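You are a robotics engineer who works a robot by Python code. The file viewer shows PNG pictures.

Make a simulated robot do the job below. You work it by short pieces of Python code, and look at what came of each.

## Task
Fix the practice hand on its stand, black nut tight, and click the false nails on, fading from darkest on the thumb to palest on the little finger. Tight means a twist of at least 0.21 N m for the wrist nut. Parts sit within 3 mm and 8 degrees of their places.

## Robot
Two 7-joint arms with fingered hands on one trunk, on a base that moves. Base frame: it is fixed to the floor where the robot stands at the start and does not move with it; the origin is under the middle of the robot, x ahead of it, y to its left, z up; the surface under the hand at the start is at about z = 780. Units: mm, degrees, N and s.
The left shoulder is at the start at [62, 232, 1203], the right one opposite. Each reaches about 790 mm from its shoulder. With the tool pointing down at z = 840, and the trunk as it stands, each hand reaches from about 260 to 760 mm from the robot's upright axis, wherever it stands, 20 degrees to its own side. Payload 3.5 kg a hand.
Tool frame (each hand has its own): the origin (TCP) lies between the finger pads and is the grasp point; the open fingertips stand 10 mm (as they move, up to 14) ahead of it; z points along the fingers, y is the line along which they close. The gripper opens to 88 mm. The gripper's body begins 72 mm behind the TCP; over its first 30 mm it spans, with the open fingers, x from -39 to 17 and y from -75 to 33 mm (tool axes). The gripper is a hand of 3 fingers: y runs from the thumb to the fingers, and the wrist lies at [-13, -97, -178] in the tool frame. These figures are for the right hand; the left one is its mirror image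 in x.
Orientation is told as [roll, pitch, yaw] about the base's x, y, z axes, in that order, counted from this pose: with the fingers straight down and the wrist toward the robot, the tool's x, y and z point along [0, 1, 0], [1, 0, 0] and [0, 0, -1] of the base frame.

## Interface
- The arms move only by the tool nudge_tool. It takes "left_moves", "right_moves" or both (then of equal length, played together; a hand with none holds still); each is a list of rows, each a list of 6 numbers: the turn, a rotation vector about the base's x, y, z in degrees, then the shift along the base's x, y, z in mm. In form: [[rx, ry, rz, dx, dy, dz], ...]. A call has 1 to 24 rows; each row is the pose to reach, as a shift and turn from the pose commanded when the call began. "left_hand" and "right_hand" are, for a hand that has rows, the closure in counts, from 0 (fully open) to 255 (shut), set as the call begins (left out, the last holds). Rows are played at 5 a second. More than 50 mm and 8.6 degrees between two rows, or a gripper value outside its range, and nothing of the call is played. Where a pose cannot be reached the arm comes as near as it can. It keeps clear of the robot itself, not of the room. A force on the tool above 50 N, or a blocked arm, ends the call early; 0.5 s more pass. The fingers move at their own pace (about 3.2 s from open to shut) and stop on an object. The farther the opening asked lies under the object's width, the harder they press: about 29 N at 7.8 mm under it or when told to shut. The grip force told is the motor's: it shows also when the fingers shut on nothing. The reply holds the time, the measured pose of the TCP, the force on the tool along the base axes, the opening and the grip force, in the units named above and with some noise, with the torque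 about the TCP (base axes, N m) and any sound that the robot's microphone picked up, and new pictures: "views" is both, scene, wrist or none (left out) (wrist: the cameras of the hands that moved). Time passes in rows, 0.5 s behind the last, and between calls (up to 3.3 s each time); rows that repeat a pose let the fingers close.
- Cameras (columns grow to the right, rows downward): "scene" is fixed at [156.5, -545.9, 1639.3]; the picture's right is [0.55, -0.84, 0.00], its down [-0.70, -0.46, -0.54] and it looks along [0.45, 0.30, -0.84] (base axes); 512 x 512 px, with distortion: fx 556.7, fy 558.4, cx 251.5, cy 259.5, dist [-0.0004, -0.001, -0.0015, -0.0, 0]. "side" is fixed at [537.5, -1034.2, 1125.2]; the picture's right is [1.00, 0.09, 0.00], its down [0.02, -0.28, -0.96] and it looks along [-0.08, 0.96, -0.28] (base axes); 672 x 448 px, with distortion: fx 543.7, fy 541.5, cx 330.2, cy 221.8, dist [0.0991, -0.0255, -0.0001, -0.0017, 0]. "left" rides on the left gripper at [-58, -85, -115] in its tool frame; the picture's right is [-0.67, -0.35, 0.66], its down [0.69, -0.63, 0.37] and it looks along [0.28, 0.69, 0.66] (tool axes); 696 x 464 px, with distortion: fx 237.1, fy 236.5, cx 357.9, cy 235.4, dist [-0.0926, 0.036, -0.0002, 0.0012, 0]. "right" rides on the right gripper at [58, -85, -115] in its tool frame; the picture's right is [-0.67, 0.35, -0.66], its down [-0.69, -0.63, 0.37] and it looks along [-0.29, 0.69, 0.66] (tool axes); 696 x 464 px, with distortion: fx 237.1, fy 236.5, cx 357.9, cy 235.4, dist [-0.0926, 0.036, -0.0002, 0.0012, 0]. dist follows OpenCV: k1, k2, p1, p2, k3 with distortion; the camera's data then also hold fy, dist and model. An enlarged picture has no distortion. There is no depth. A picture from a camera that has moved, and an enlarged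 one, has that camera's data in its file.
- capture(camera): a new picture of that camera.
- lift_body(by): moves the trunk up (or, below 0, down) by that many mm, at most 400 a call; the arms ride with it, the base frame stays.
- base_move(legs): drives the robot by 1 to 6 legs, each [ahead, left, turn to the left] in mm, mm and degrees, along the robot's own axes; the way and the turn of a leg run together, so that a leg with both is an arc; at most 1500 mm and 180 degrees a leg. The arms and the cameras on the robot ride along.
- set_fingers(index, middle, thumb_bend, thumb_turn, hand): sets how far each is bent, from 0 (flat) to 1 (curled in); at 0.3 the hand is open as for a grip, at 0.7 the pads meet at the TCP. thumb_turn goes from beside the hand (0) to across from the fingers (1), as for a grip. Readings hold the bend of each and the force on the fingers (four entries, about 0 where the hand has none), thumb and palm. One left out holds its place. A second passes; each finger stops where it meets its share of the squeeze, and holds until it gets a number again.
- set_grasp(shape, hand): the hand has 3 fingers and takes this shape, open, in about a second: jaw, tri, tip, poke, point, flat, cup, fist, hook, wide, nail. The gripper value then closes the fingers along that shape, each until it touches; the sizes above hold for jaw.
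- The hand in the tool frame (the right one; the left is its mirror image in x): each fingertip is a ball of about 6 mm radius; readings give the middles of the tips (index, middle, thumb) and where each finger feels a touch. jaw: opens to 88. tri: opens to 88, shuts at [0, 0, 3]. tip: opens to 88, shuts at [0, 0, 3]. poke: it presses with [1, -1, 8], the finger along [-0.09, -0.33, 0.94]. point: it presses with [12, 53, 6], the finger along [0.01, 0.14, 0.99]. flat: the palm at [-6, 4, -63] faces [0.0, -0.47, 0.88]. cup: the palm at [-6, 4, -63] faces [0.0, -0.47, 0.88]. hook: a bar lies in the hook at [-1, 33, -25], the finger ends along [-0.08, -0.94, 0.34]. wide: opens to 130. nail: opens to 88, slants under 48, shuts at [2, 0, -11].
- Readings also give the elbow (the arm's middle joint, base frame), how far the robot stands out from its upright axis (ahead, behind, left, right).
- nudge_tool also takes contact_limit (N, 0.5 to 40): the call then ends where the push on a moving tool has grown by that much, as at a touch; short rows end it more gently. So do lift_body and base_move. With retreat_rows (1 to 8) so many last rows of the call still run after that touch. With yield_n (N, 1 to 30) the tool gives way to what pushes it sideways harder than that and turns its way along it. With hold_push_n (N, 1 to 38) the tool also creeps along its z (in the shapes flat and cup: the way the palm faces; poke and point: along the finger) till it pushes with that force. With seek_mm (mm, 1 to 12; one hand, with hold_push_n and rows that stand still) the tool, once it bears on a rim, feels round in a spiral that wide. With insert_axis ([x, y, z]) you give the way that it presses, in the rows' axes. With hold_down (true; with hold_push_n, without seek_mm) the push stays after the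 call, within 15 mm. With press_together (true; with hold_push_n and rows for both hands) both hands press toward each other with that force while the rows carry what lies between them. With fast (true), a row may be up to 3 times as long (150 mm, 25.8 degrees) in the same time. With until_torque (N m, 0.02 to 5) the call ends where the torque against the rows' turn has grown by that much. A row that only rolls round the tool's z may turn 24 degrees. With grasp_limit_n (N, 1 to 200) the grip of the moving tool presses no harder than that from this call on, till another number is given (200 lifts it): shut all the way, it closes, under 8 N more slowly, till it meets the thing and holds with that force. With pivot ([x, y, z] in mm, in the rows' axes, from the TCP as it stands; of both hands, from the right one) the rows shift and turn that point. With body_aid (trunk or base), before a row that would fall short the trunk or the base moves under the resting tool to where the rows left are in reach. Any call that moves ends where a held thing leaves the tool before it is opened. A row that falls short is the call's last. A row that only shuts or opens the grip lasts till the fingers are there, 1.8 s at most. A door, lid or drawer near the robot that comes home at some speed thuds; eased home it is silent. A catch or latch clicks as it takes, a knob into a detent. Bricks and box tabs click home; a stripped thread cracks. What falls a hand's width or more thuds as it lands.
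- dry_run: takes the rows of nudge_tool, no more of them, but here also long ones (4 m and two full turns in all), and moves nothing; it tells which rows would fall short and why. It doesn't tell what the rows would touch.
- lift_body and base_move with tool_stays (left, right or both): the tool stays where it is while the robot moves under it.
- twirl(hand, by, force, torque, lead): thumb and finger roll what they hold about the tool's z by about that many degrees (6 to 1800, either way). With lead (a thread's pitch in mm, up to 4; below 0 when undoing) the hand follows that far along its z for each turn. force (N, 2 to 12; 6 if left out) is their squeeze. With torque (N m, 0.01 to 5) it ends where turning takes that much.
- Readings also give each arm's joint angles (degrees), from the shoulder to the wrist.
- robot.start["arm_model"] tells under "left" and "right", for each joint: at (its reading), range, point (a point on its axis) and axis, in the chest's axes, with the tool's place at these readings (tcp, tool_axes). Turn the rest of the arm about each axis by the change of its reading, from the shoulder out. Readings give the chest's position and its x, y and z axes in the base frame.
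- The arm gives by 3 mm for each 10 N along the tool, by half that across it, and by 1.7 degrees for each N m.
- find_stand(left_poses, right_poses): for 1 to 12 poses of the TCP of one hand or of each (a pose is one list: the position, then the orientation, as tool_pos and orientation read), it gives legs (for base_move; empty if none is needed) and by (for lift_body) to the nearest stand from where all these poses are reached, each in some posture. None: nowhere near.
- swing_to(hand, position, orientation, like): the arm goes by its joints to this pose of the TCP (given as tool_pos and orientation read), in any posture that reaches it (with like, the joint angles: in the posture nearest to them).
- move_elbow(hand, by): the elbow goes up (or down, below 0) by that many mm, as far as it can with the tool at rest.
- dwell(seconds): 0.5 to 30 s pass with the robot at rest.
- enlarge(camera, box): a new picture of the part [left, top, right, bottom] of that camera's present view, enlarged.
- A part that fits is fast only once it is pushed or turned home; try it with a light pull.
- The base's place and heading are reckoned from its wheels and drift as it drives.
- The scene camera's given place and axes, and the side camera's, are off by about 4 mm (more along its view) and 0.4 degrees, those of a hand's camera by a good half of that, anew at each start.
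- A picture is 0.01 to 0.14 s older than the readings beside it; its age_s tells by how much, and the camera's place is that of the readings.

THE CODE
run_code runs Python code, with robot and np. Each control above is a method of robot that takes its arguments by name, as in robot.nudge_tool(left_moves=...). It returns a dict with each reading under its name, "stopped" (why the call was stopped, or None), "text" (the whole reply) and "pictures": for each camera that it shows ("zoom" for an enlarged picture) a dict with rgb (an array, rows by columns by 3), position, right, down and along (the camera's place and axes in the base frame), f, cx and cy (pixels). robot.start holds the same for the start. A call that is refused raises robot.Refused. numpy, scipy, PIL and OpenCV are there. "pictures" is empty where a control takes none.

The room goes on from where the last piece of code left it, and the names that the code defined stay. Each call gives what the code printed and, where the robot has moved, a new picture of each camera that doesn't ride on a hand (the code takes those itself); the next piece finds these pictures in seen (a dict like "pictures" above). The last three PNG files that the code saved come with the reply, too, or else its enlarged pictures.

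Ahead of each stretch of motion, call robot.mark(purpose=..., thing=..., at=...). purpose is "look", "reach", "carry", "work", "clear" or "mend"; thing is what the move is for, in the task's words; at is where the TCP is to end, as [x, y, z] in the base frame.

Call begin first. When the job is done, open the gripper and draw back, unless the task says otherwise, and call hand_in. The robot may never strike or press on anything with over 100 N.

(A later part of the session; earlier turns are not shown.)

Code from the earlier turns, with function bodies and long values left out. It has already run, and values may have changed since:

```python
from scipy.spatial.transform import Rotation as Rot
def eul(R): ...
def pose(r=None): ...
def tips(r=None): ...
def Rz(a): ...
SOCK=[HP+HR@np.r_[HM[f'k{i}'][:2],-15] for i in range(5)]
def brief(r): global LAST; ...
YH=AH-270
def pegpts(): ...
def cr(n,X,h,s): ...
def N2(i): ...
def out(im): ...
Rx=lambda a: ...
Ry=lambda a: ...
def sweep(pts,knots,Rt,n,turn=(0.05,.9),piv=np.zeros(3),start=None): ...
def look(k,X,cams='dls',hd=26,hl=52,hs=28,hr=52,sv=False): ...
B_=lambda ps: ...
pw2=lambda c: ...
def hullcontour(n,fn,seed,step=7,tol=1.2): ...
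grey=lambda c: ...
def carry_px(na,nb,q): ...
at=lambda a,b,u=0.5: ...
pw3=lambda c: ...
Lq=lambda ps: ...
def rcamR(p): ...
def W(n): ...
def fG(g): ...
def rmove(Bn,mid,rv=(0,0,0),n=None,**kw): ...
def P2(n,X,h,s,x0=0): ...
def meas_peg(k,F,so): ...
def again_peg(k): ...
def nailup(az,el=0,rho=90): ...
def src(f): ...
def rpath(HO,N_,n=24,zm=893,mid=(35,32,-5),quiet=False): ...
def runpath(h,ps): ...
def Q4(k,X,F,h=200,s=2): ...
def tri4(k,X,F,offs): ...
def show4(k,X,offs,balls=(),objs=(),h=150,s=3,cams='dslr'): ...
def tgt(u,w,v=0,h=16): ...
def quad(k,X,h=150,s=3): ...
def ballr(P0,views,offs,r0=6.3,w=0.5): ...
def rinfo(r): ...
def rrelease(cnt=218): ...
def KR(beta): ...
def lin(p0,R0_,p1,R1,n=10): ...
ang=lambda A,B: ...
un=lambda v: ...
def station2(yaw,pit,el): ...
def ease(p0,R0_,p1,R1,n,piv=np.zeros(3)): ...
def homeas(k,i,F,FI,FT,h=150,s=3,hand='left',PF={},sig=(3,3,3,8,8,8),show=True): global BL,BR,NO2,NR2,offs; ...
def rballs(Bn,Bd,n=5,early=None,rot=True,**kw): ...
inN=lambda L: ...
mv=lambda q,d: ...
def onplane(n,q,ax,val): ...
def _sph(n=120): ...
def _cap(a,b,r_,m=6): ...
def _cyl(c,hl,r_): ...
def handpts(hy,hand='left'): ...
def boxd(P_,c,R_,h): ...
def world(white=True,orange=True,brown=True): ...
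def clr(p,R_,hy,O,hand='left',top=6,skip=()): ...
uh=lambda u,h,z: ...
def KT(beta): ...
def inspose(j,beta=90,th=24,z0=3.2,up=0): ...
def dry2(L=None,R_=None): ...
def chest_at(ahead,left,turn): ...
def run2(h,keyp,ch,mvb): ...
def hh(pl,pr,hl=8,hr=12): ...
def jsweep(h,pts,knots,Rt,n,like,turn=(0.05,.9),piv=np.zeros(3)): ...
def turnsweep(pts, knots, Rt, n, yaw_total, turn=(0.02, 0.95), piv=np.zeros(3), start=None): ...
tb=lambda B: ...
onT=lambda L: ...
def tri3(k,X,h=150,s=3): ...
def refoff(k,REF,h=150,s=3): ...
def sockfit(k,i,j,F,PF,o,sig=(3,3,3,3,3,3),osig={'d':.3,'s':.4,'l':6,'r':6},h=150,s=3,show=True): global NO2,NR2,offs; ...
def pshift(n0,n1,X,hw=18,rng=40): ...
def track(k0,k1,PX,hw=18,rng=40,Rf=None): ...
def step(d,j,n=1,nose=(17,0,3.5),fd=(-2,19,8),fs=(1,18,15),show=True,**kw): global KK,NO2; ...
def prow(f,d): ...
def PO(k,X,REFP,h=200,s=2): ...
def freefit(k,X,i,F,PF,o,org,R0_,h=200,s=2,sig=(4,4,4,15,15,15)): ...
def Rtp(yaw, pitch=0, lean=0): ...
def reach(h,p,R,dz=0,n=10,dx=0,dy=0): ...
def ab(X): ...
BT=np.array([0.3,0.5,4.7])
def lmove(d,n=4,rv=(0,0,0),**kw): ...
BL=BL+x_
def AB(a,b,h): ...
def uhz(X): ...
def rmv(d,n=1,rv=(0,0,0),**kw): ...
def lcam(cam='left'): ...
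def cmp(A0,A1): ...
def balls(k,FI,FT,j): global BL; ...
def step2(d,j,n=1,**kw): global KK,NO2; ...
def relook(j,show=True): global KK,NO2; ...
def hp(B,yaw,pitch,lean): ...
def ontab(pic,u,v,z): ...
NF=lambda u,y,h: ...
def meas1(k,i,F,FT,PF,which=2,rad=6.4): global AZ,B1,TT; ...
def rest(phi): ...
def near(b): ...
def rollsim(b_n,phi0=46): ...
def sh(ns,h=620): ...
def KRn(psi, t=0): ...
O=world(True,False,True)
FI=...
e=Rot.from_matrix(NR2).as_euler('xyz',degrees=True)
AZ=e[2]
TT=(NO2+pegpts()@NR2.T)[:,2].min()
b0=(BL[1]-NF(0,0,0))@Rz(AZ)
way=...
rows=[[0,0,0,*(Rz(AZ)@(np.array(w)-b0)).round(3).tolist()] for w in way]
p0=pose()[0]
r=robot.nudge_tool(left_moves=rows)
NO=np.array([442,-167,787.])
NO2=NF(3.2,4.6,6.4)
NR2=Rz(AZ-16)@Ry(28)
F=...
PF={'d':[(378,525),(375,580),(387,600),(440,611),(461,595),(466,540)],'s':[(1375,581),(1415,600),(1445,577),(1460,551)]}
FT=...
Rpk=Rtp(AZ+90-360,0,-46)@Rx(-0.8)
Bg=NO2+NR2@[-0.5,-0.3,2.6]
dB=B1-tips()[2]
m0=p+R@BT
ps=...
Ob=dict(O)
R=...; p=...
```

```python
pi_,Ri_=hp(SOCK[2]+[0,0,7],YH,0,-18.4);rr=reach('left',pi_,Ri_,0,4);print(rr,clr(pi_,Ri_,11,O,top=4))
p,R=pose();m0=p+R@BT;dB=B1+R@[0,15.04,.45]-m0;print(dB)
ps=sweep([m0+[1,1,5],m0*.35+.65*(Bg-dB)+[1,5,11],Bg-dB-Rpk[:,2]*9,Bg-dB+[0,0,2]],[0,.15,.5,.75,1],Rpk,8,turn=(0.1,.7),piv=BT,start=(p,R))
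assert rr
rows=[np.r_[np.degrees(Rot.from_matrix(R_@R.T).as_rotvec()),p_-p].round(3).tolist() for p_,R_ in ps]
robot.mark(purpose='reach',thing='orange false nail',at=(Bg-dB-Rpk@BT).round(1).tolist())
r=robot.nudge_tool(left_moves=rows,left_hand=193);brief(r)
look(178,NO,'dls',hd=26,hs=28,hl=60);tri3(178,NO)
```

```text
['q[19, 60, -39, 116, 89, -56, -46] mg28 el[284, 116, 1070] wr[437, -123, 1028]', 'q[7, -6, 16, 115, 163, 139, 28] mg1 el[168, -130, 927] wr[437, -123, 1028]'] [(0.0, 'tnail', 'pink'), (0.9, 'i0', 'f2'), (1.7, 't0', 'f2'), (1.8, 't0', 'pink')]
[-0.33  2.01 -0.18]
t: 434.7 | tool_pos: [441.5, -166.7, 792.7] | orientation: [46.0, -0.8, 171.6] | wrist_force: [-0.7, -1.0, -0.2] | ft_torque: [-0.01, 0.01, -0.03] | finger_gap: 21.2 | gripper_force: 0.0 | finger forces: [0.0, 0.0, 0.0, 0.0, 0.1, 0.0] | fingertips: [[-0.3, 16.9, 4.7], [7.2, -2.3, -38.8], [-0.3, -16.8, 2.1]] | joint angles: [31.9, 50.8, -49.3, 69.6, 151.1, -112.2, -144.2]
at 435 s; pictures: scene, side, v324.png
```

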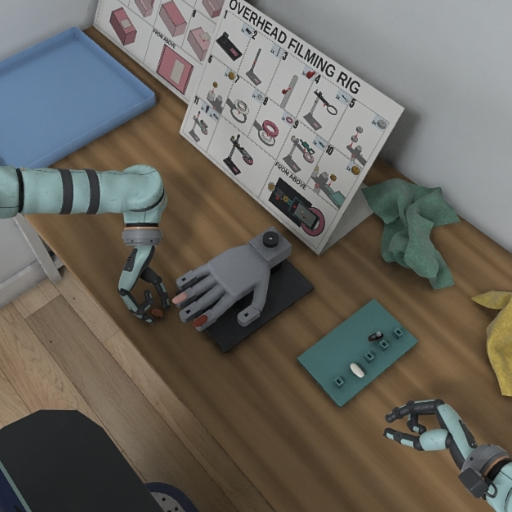

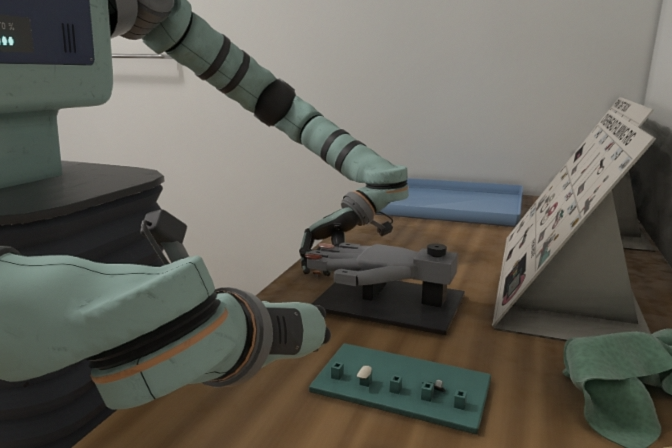

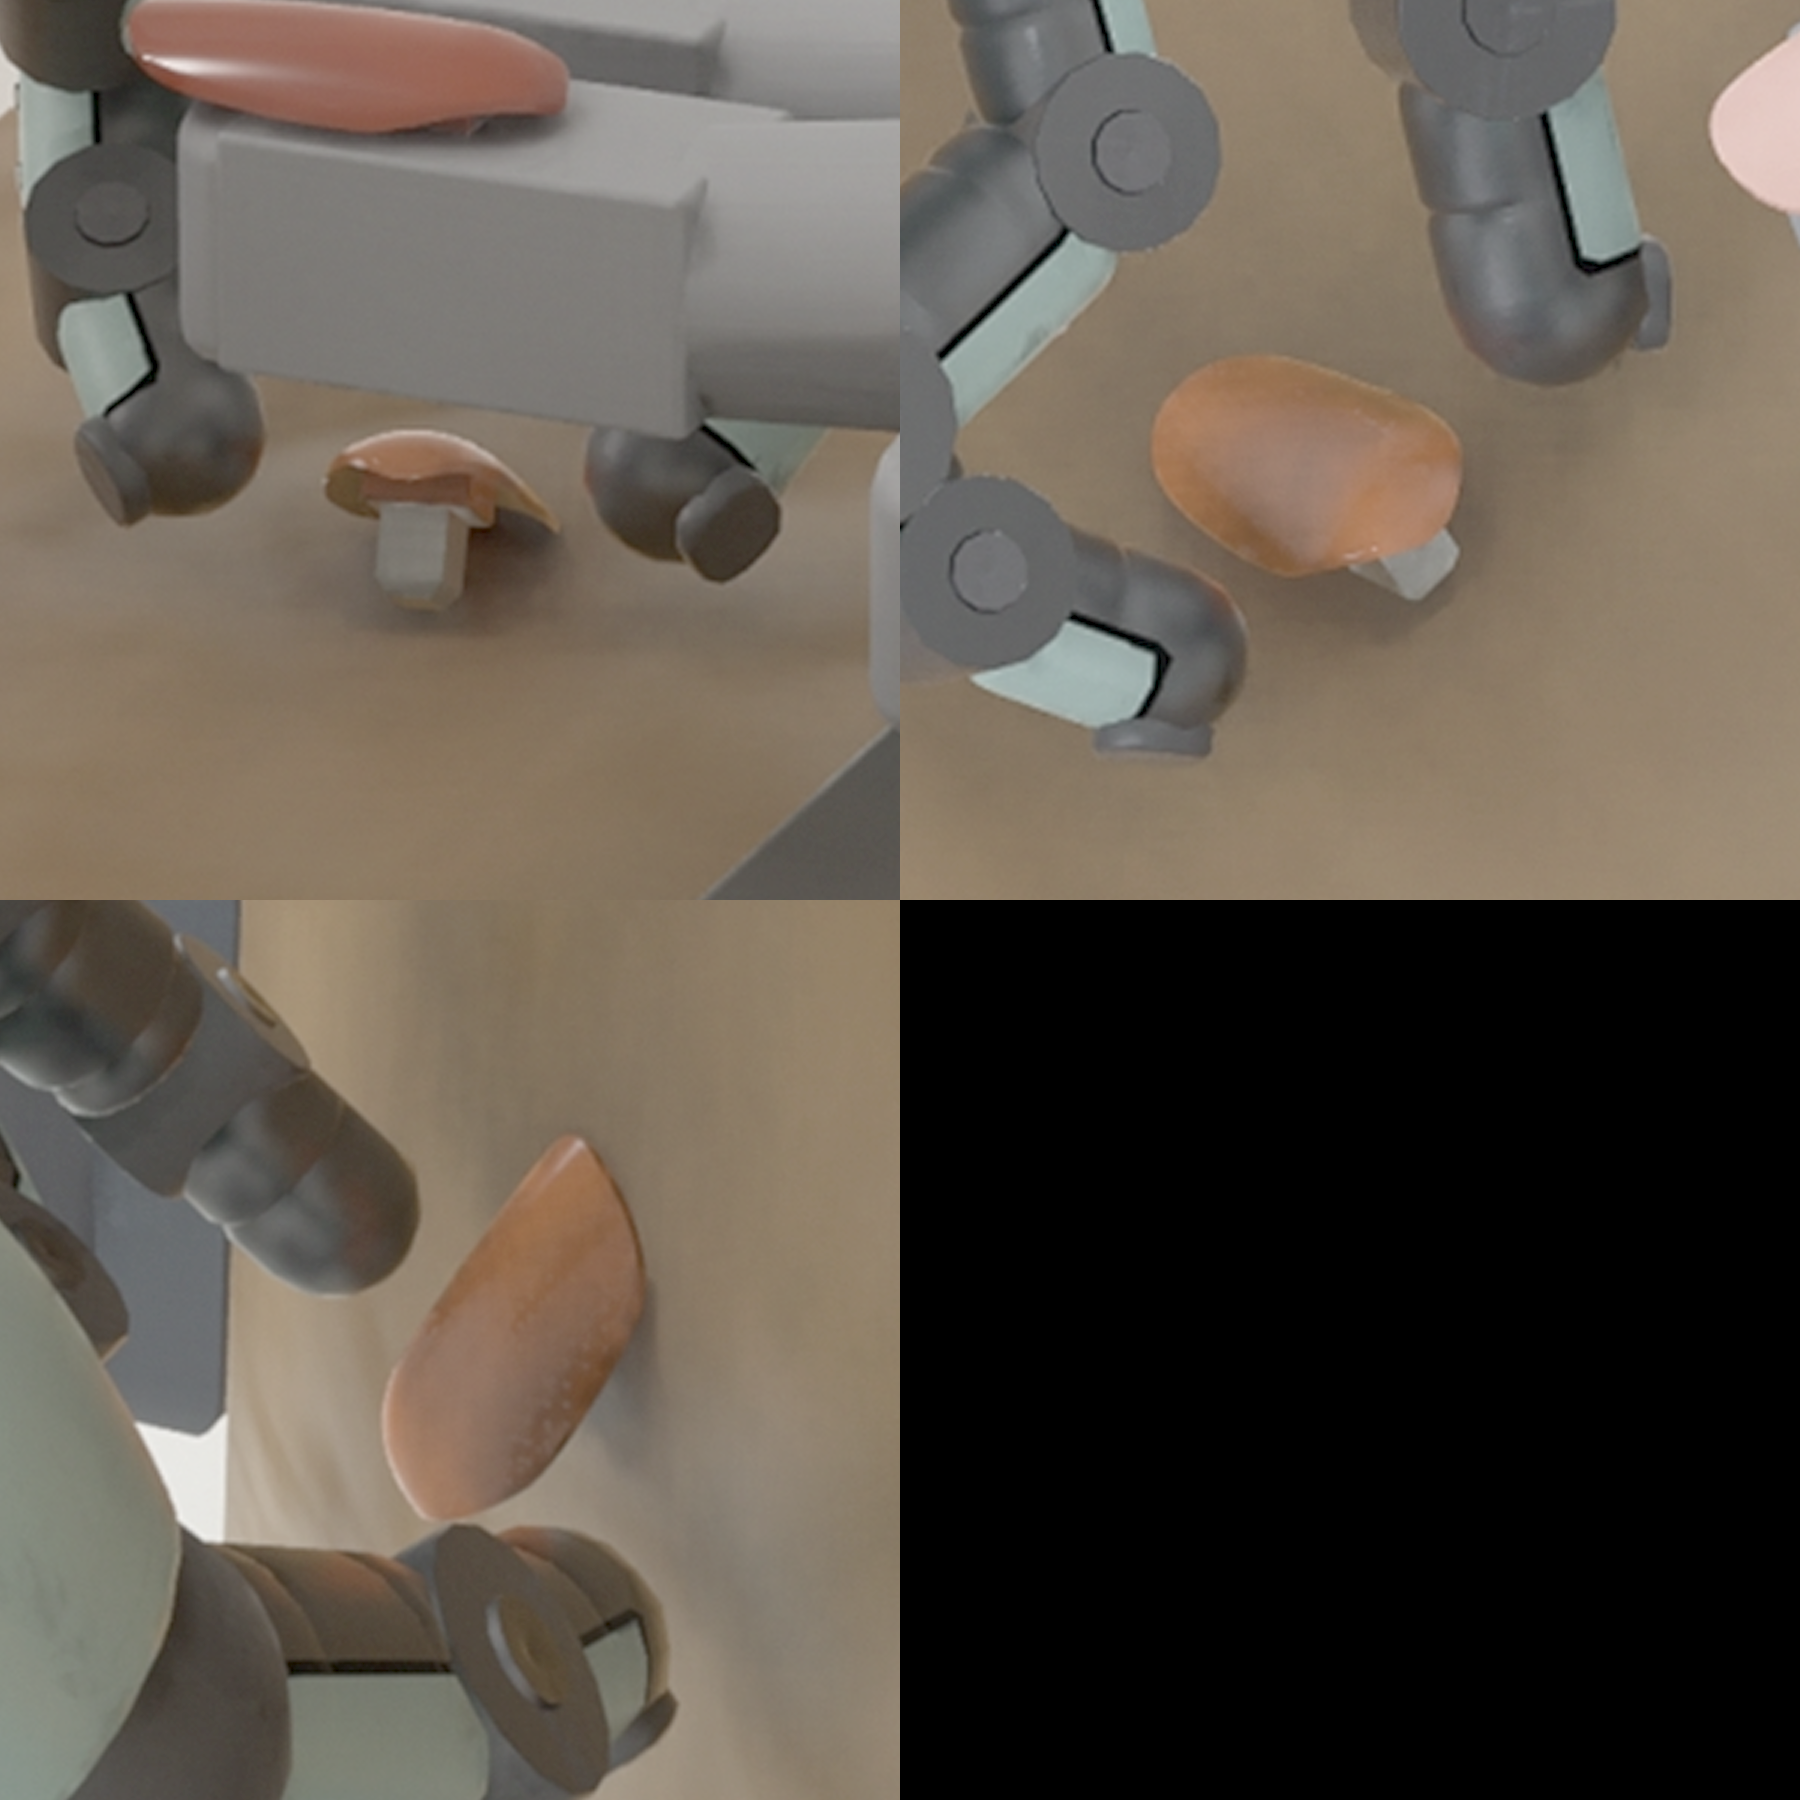

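```python
F={'d':[(325,485),(340,458),(375,437),(420,429),(465,440),(505,468),(540,500),(558,528),(335,505)],
's':[(1250,356),(1300,362),(1370,388),(1430,412),(1460,450),(1458,495),(1440,532),(1345,568),(1290,577),(1240,560),(1200,530),(1168,493),(1152,440),(1168,392),(1205,364)],
'l':[(575,1135),(600,1160),(630,1215),(646,1280),(632,1335),(590,1410),(540,1478),(480,1512),(430,1519),(398,1480),(382,1415),(398,1360),(445,1290),(505,1205),(550,1150)]}
PF={'d':[(378,525),(375,580),(387,600),(440,611),(461,595),(466,540)],'s':[(1375,581),(1415,600),(1445,577),(1460,551)]}
FT={'s':[(1455,330),(1478,360),(1515,381),(1565,385),(1605,368),(1630,343)],'l':[(540,1526),(590,1537),(630,1567),(661,1612),(671,1662)],'d':[(592,437),(584,472),(592,512),(620,546),(660,561)]}
FI={'s':[(1205,575),(1235,602),(1248,645),(1243,685),(1222,717)],'l':[(412,1165),(421,1210),(412,1253),(385,1281),(345,1296),(305,1292)],'d':[(250,388),(264,425),(259,468),(235,500),(198,515),(165,514)]}
homeas(178,0,F,FI,FT,PF=PF,sig=(1,1,1,1,1,2));print(NO2,Rot.from_matrix(NR2).as_euler('xyz',degrees=True),BL[:,2]-(NO2+pegpts()@NR2.T)[:,2].min())
```

```text
nail [ 0.21  0.01 -0.    1.02 -0.03 -0.49] peg tip [ 0.21  0.12 -6.  ] cost 25.6 {'d178_n': [-0.8, 1.2], 's178_n': [-0.4, 1.5], 'l178_n': [0.2, 16.9]}
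(np.float64(5.65), np.float64(0.23)) (np.float64(6.36), np.float64(0.37)) 
balls in nail [[ -1.72  16.69   3.63]
 [ -1.19 -17.38   4.22]] 
read [[ -4.27  15.76   1.22]
 [ -3.1  -17.95   3.33]]
balls in tool [[ -1.57  17.83   4.11]
 [ -1.43 -16.24   3.15]]
nail in left tool [-4.13  1.09  6.88] [ -0.51 -18.66  -0.68]
nail in right tool [144.28 134.11 376.66] [  11.31 -100.66  108.98]
[ 440.69 -168.67  783.69] [-0.17 27.58 81.16] [10.4  10.77]
at 435 s; pictures: v325.png
```

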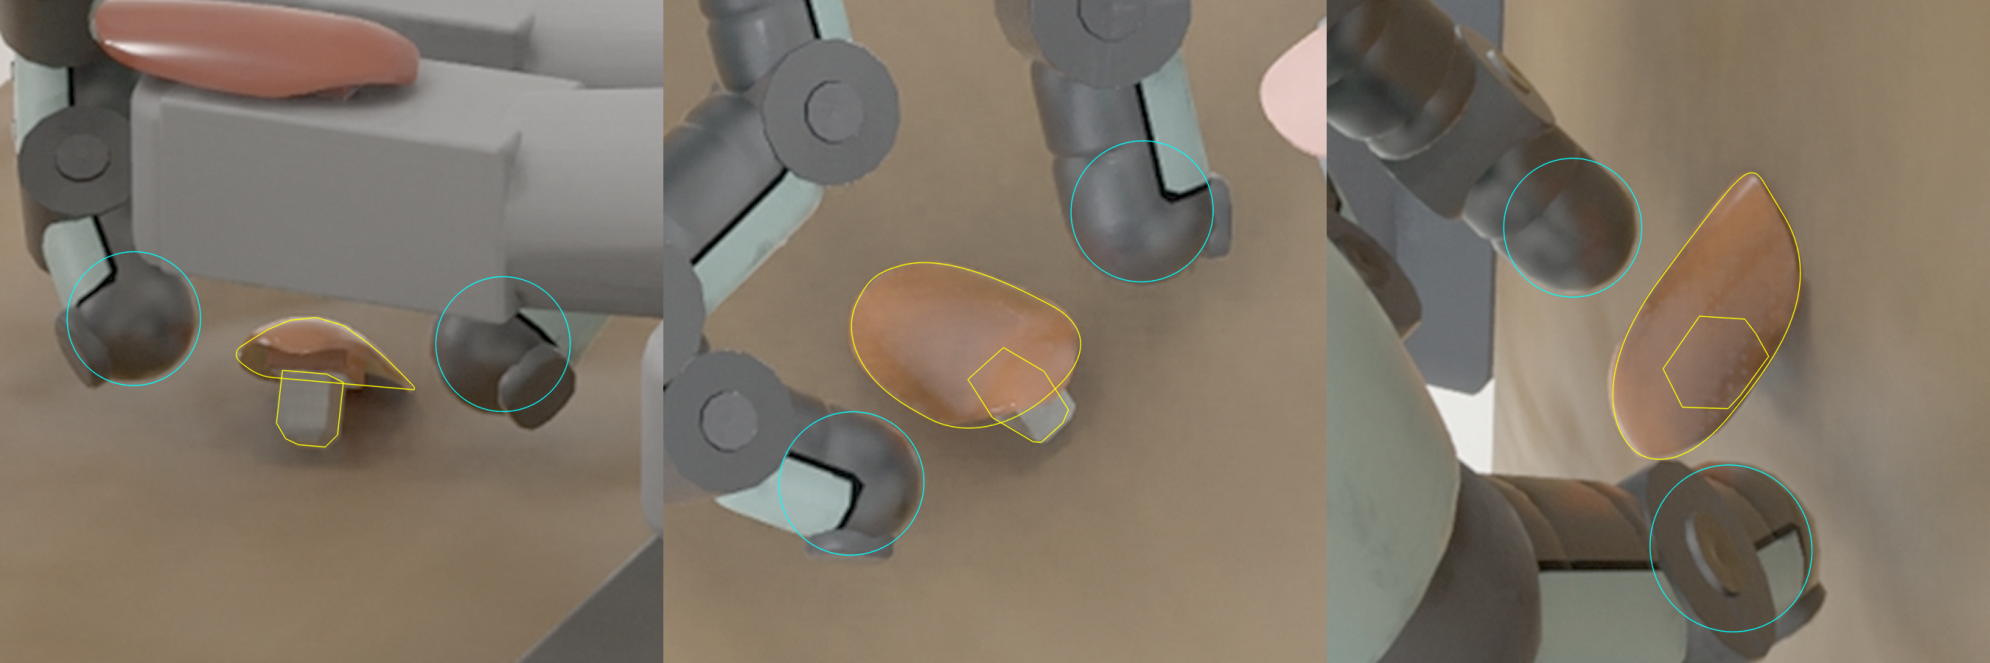

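```python
r=lmove(NR2@np.array([1.2,0.7,-1.0]),2,left_hand=210)
look(179,NO,'dls',hd=26,hs=28,hl=60);tri3(179,NO)
```

```text
t: 435.8 | tool_pos: [441.1, -167.5, 792.3] | orientation: [46.0, -0.8, 171.6] | wrist_force: [0.9, -0.1, 0.0] | ft_torque: [-0.01, 0.02, 0.03] | finger_gap: 17.1 | gripper_force: 0.1 | finger forces: [0.0, 0.0, 0.0, 0.0, 0.0, 0.1] | fingertips: [[0.2, 14.3, 3.1], [7.2, -2.3, -38.8], [0.2, -15.1, 2.6]] | joint angles: [31.8, 50.7, -49.3, 69.5, 150.9, -112.1, -144.4]
at 436 s; pictures: scene, side, v326.png
```

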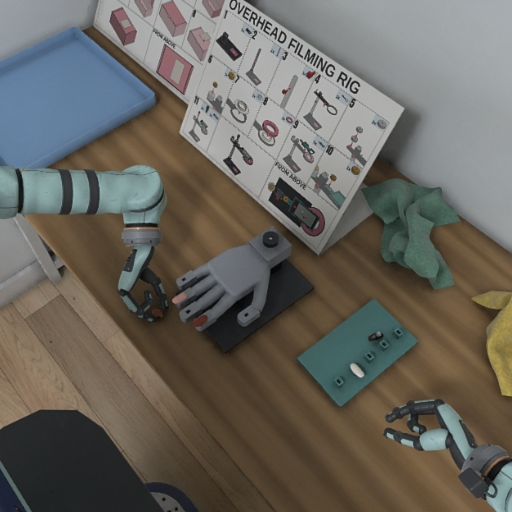

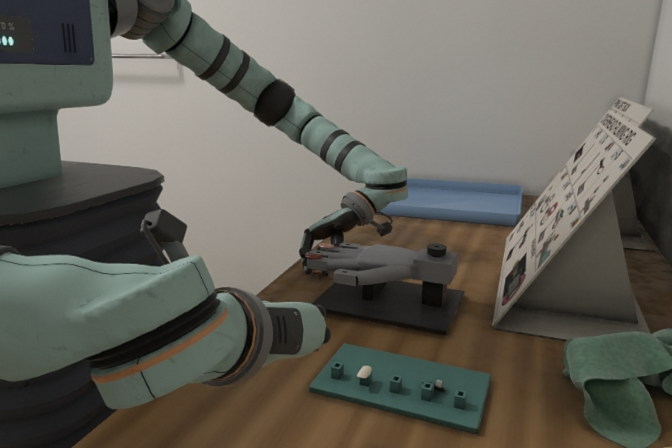

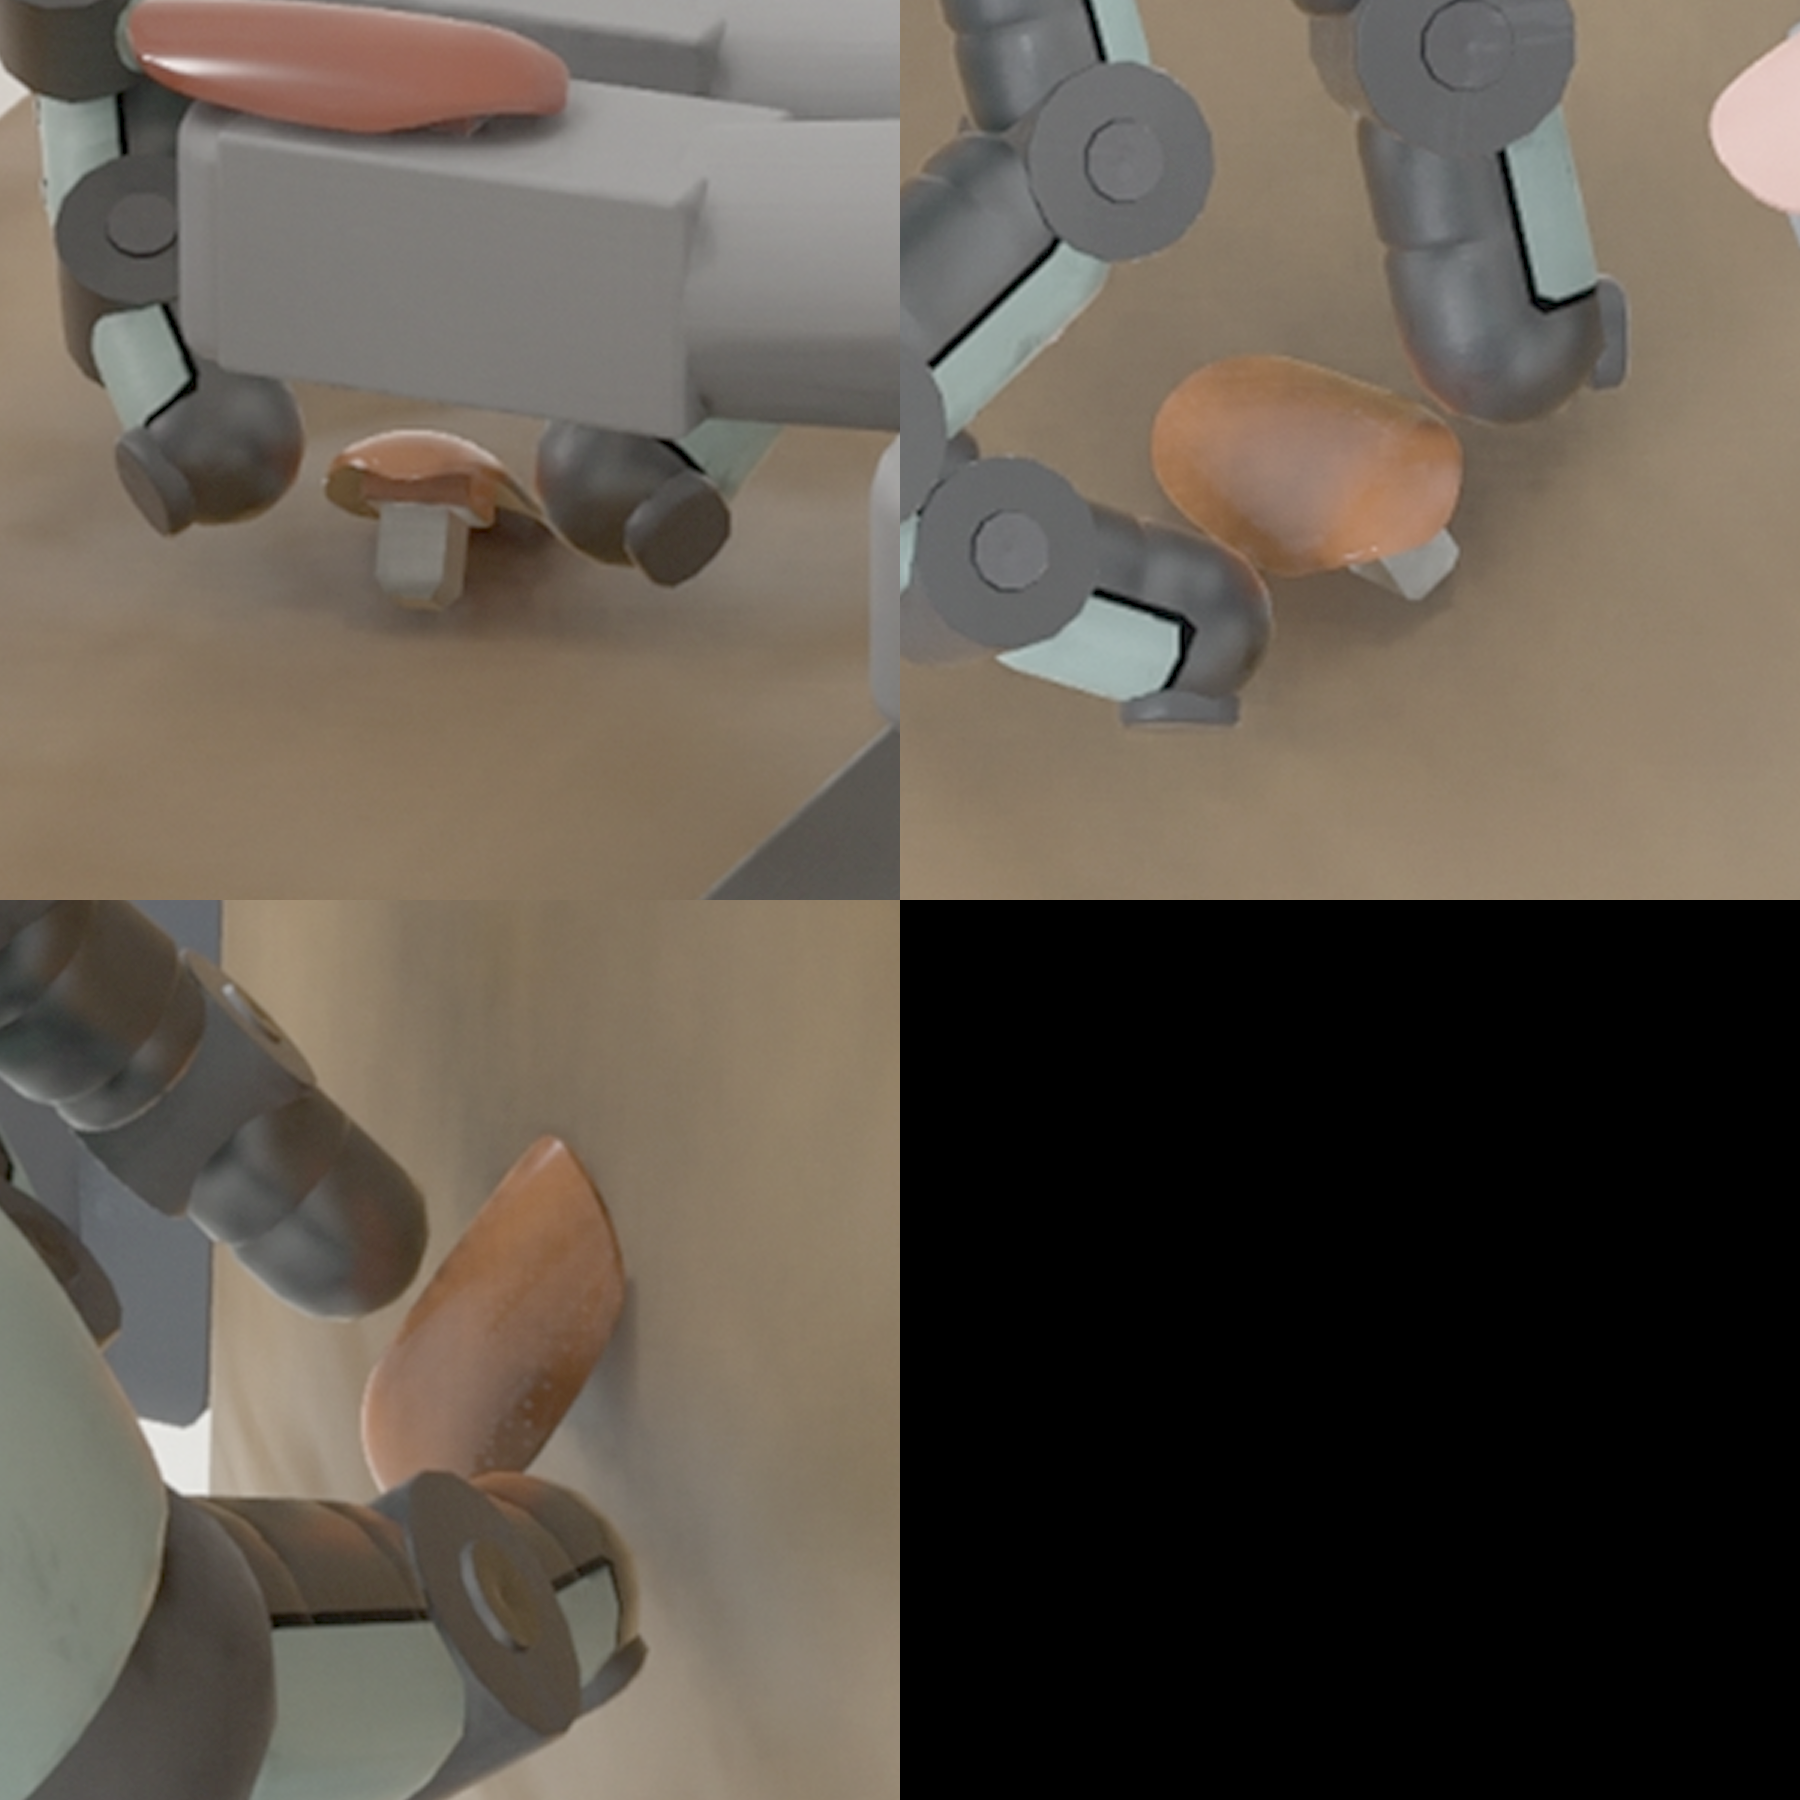

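```python
F={'d':[(325,485),(340,458),(375,437),(420,429),(465,440),(505,468),(335,505)],
's':[(1250,356),(1300,362),(1370,388),(1430,412),(1460,450),(1458,495),(1440,532),(1345,568),(1290,577),(1168,493),(1152,440),(1168,392),(1205,364)],
'l':[(554,1136),(579,1161),(609,1216),(625,1281),(611,1336),(569,1411),(535,1462),(378,1480),(362,1417),(378,1361),(424,1291),(484,1206),(529,1151)]}
FT={'s':[(1410,368),(1433,398),(1470,419),(1520,423),(1560,406),(1585,381)],'l':[(510,1471),(560,1482),(600,1512),(631,1557),(641,1607)],'d':[(543,441),(535,476),(543,516),(571,550),(611,565)]}
FI={'s':[(1230,549),(1259,576),(1272,619),(1267,659),(1247,691)],'l':[(421,1190),(429,1235),(420,1277),(393,1305),(353,1320),(313,1316)],'d':[(289,397),(303,434),(298,477),(274,509),(237,524),(204,523)]}
homeas(179,0,F,FI,FT,PF=PF,sig=(.3,.3,.3,.3,.3,.5));print(NO2,Rot.from_matrix(NR2).as_euler('xyz',degrees=True),BL[:,2]-(NO2+pegpts()@NR2.T)[:,2].min())
```

```text
nail [-0.02 -0.01  0.02  0.11 -0.05  0.22] peg tip [-0.01  0.   -5.98] cost 22.8 {'d179_n': [-0.9, 1.4], 's179_n': [-0.2, 1.3], 'l179_n': [-7.0, 17.8]}
(np.float64(5.65), np.float64(0.34)) (np.float64(6.38), np.float64(0.54)) 
balls in nail [[ -0.77  14.18   3.17]
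 [ -0.33 -13.9    3.73]] 
read [[ -4.3   14.     3.05]
 [ -3.94 -15.41   3.2 ]]
balls in tool [[ -2.72  14.46   4.36]
 [ -2.67 -13.62   3.47]]
nail in left tool [-4.31  0.24  7.01] [ -0.55 -18.55  -0.51]
nail in right tool [144.16 134.09 376.61] [  11.22 -100.69  109.24]
[ 440.7  -168.68  783.71] [ 0.05 27.52 81.4 ] [9.61 9.88]
at 436 s; pictures: v327.png
```

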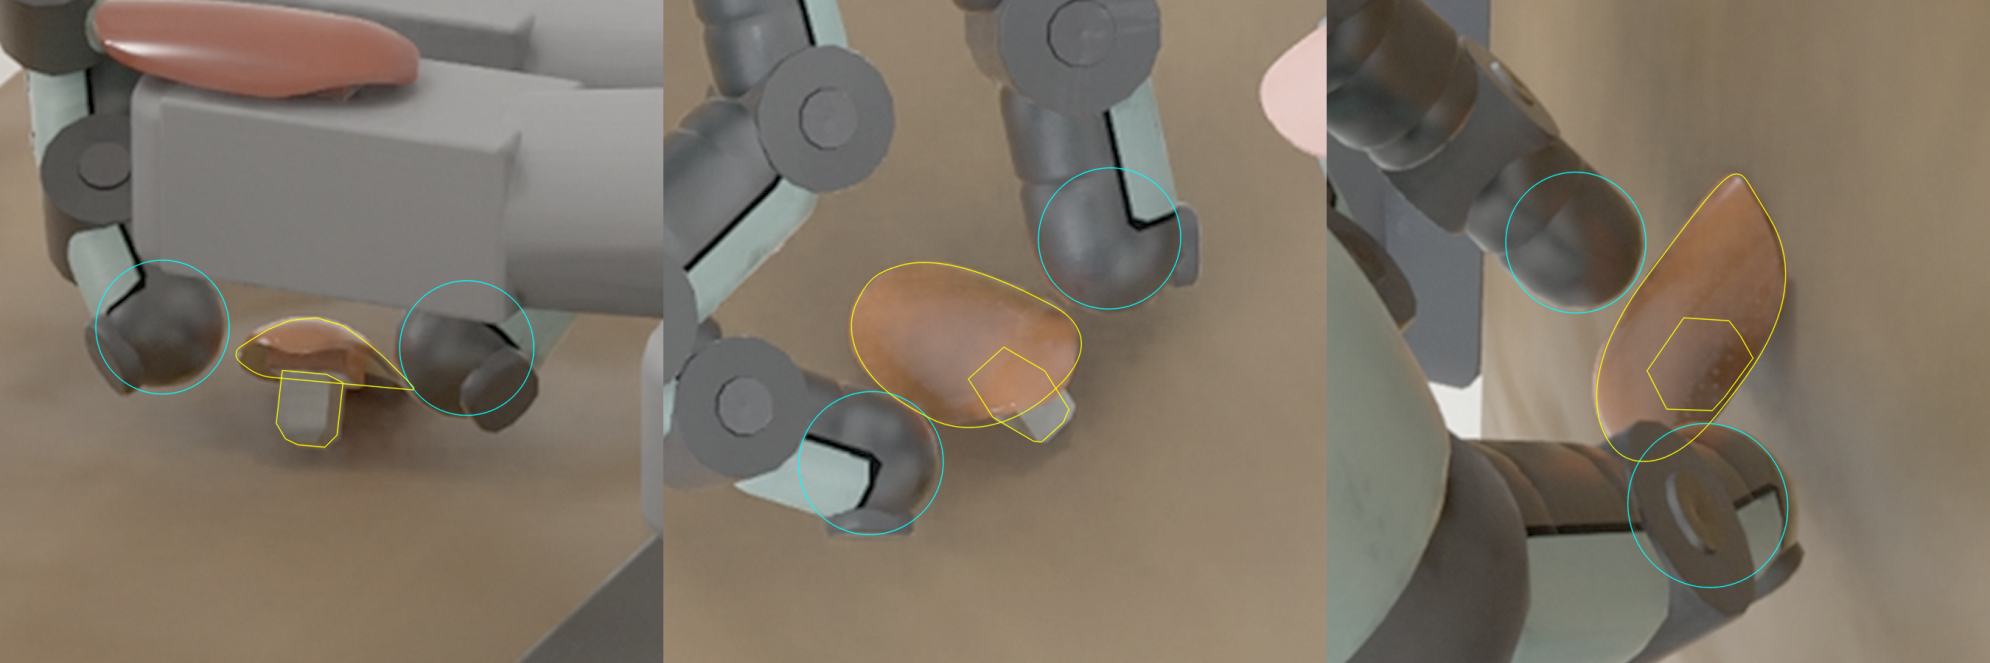

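```python
r=lmove(NR2@np.array([0,-0.1,-0.95]),1,NR2[:,0]*1.0)
look(180,NO,'dls',hd=26,hs=28,hl=60);tri3(180,NO)
def tballs(k0,k1):
    global BL
    BL=np.array([b+track(k0,k1,{'d':b+[0,0,-4],'s':b+pose()[1]@[0,s_*3,4]},hw=14,Rf=NR2) for b,s_ in zip(BL,(1,-1))]);print((BL-NO2)@NR2,BL[:,2]-TT)
TT=(NO2+pegpts()@NR2.T)[:,2].min();tballs(179,180)
```

```text
t: 436.2 | tool_pos: [441.8, -167.7, 791.3] | orientation: [46.0, -1.5, 171.0] | wrist_force: [0.5, 0.3, -0.5] | ft_torque: [-0.01, 0.0, -0.02] | finger_gap: 17.2 | gripper_force: 0.1 | finger forces: [0.0, 0.0, 0.0, 0.1, 0.0, 0.0] | fingertips: [[0.2, 14.3, 3.1], [7.2, -2.3, -38.8], [0.2, -15.1, 2.6]] | joint angles: [32.6, 50.1, -50.0, 68.2, 151.8, -113.4, -144.0]
[('d', [-0.8, 4.3], 0.99), ('s', [3.9, 3.1], 0.99)] shift [-0.44 -0.12 -0.87] res 0.4
[('d', [-0.5, 6.1], 0.96), ('s', [5.5, 4.7], 0.97)] shift [-0.62 -0.21 -1.26] res 0.16
[[ -1.21  14.06   2.3 ]
 [ -0.95 -14.11   2.47]] [9.04 9.05]
at 436 s; pictures: scene, side, v328.png
```

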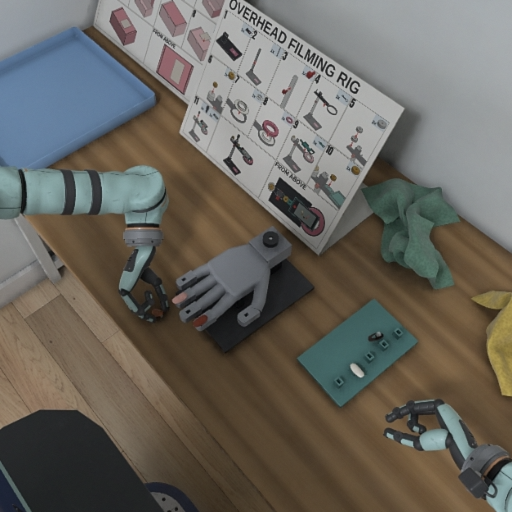

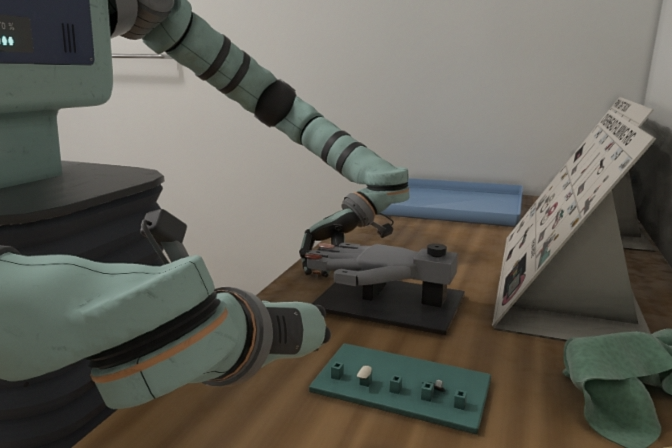

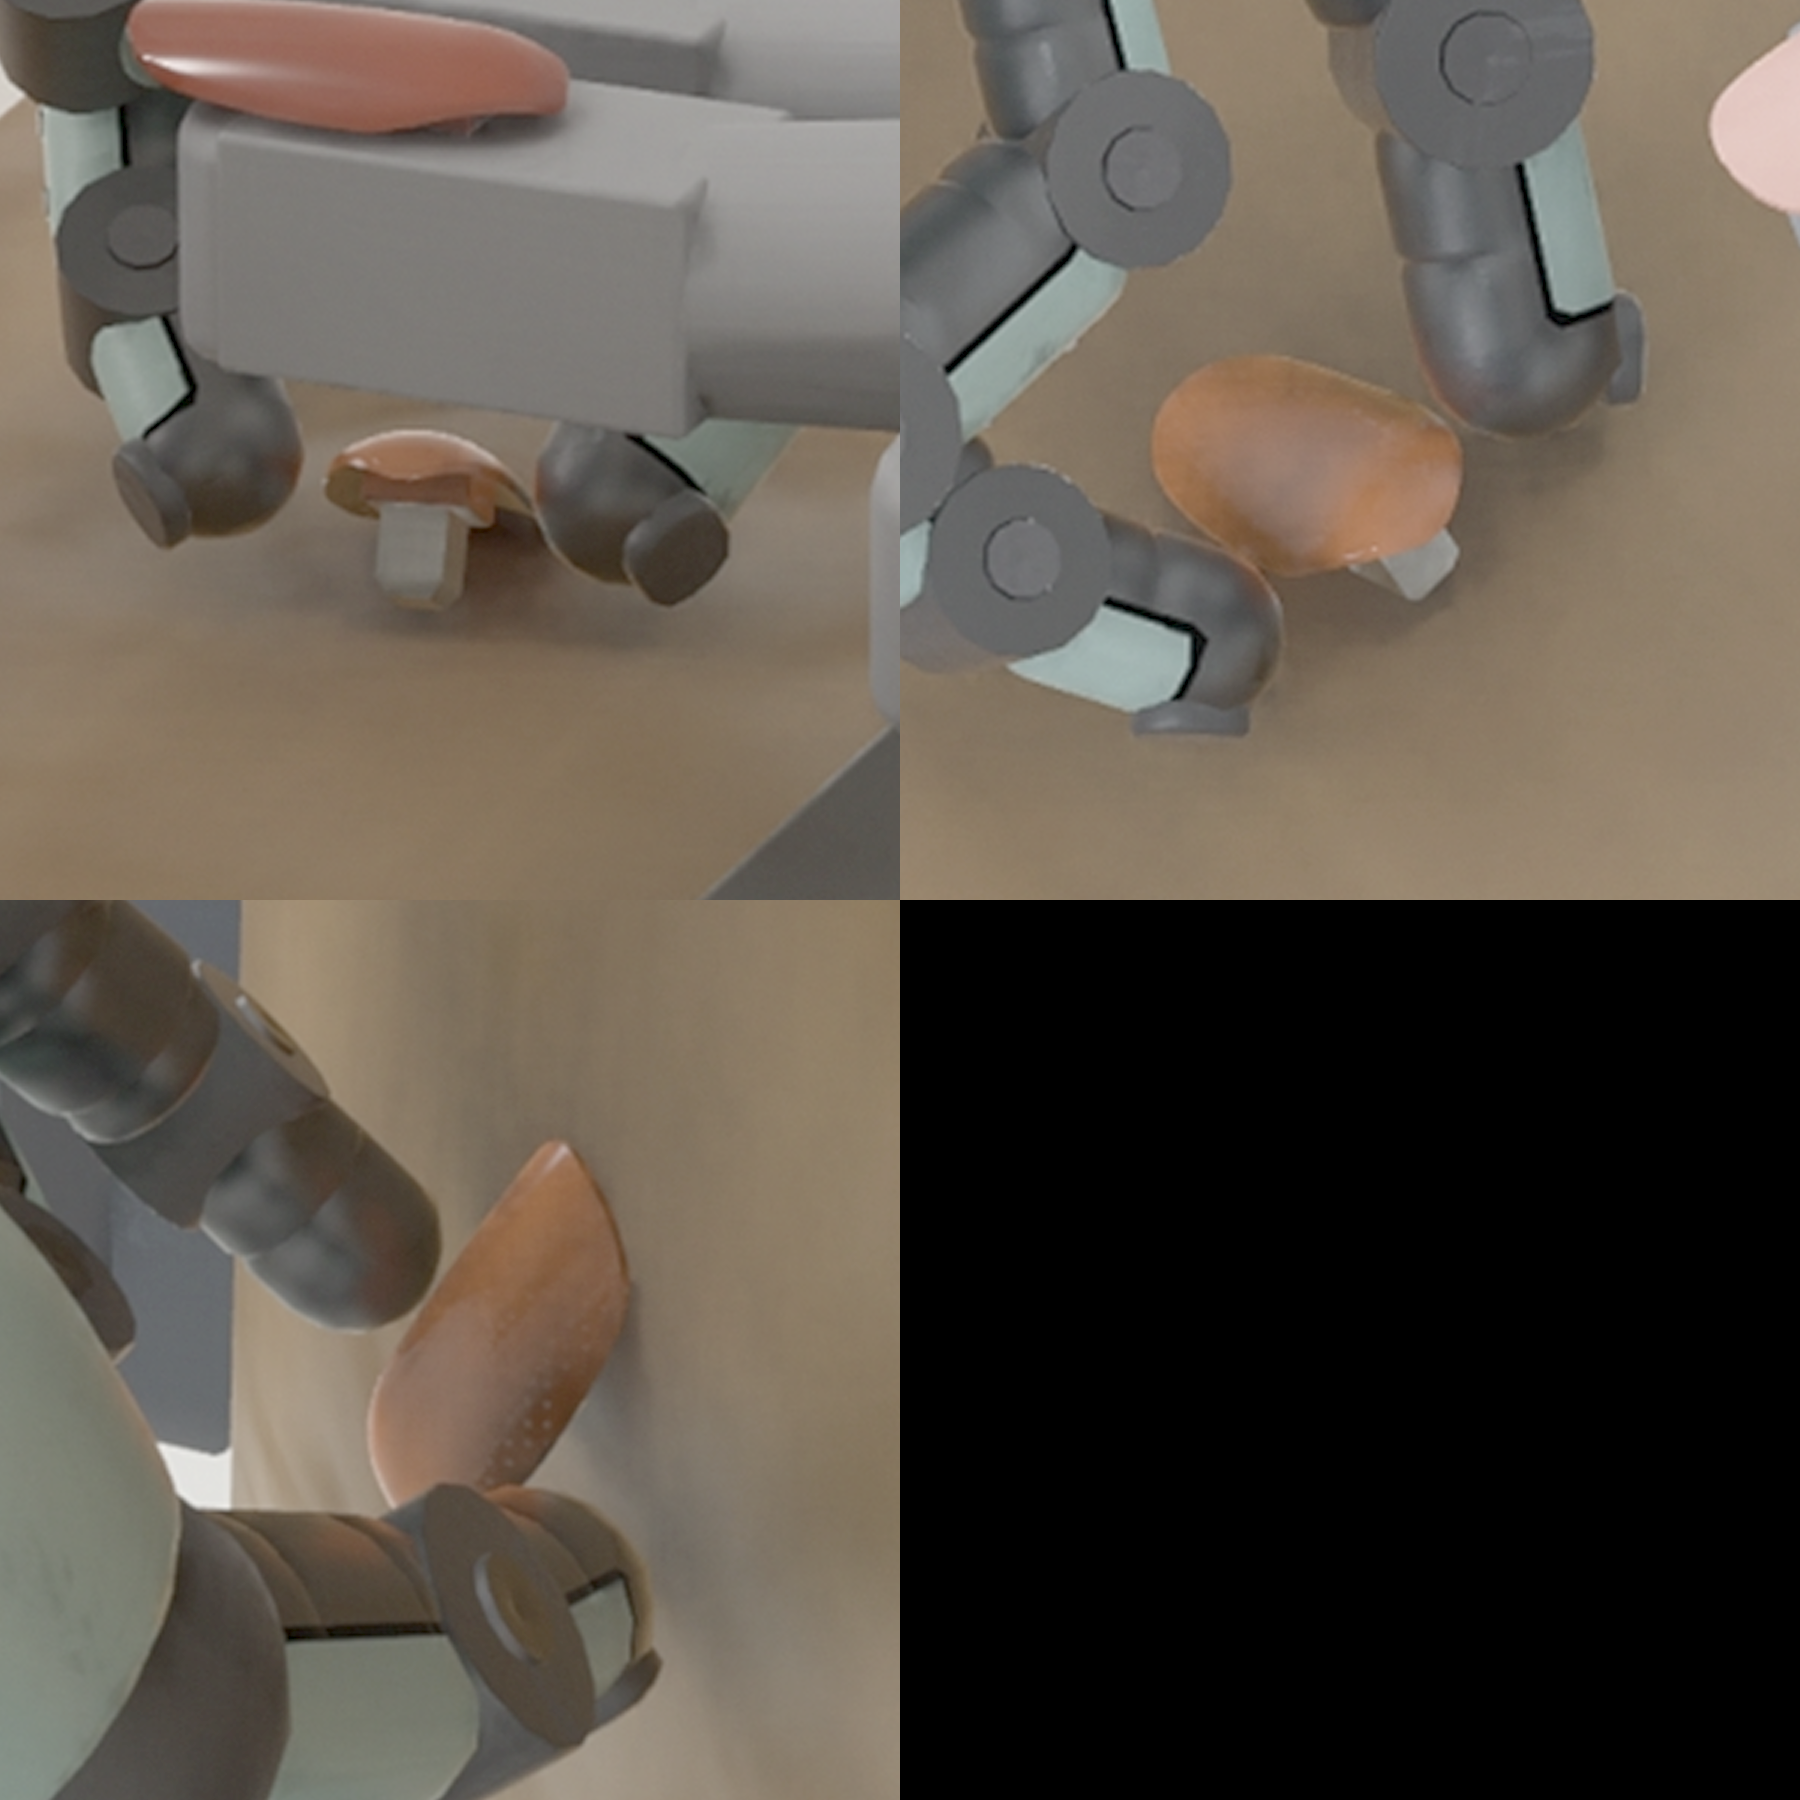

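```python
r=robot.nudge_tool(left_moves=[[0]*6],left_hand=220,grasp_limit_n=1.6);brief(r)
look(181,NO,'dls',hd=26,hs=28,hl=60);tri3(181,NO);tballs(180,181)
```

```text
t: 437.1 | tool_pos: [441.6, -167.5, 791.3] | orientation: [46.0, -1.5, 171.0] | wrist_force: [0.4, 0.0, 0.5] | mean force: [-0.02, 0.22, 0.24] | ft_torque: [-0.01, -0.01, -0.01] | finger_gap: 11.6 | gripper_force: 1.6 | finger forces: [0.6, 0.0, 0.0, 0.0, 0.6, 0.0] | fingertips: [[0.3, 12.4, 3.5], [7.0, -3.4, -41.2], [-0.1, -11.7, 3.0]] | touch: [[-1.4, 7.0, 3.0], -, [-0.8, -6.5, 3.5]] | joint angles: [32.5, 50.2, -50.0, 68.3, 151.8, -113.4, -144.0]
[('d', [6.6, 1.7], 0.98), ('s', [6.8, -5.1], 0.99)] shift [-0.09 -1.51 -0.18] res 0.51
[('d', [-12.0, -0.1], 0.98), ('s', [-9.3, 8.8], 0.98)] shift [ 0.09  2.43 -0.16] res 0.06
[[ -1.29  12.55   2.12]
 [ -0.85 -11.68   2.31]] [8.92 8.86]
at 437 s; pictures: scene, side, v329.png
```

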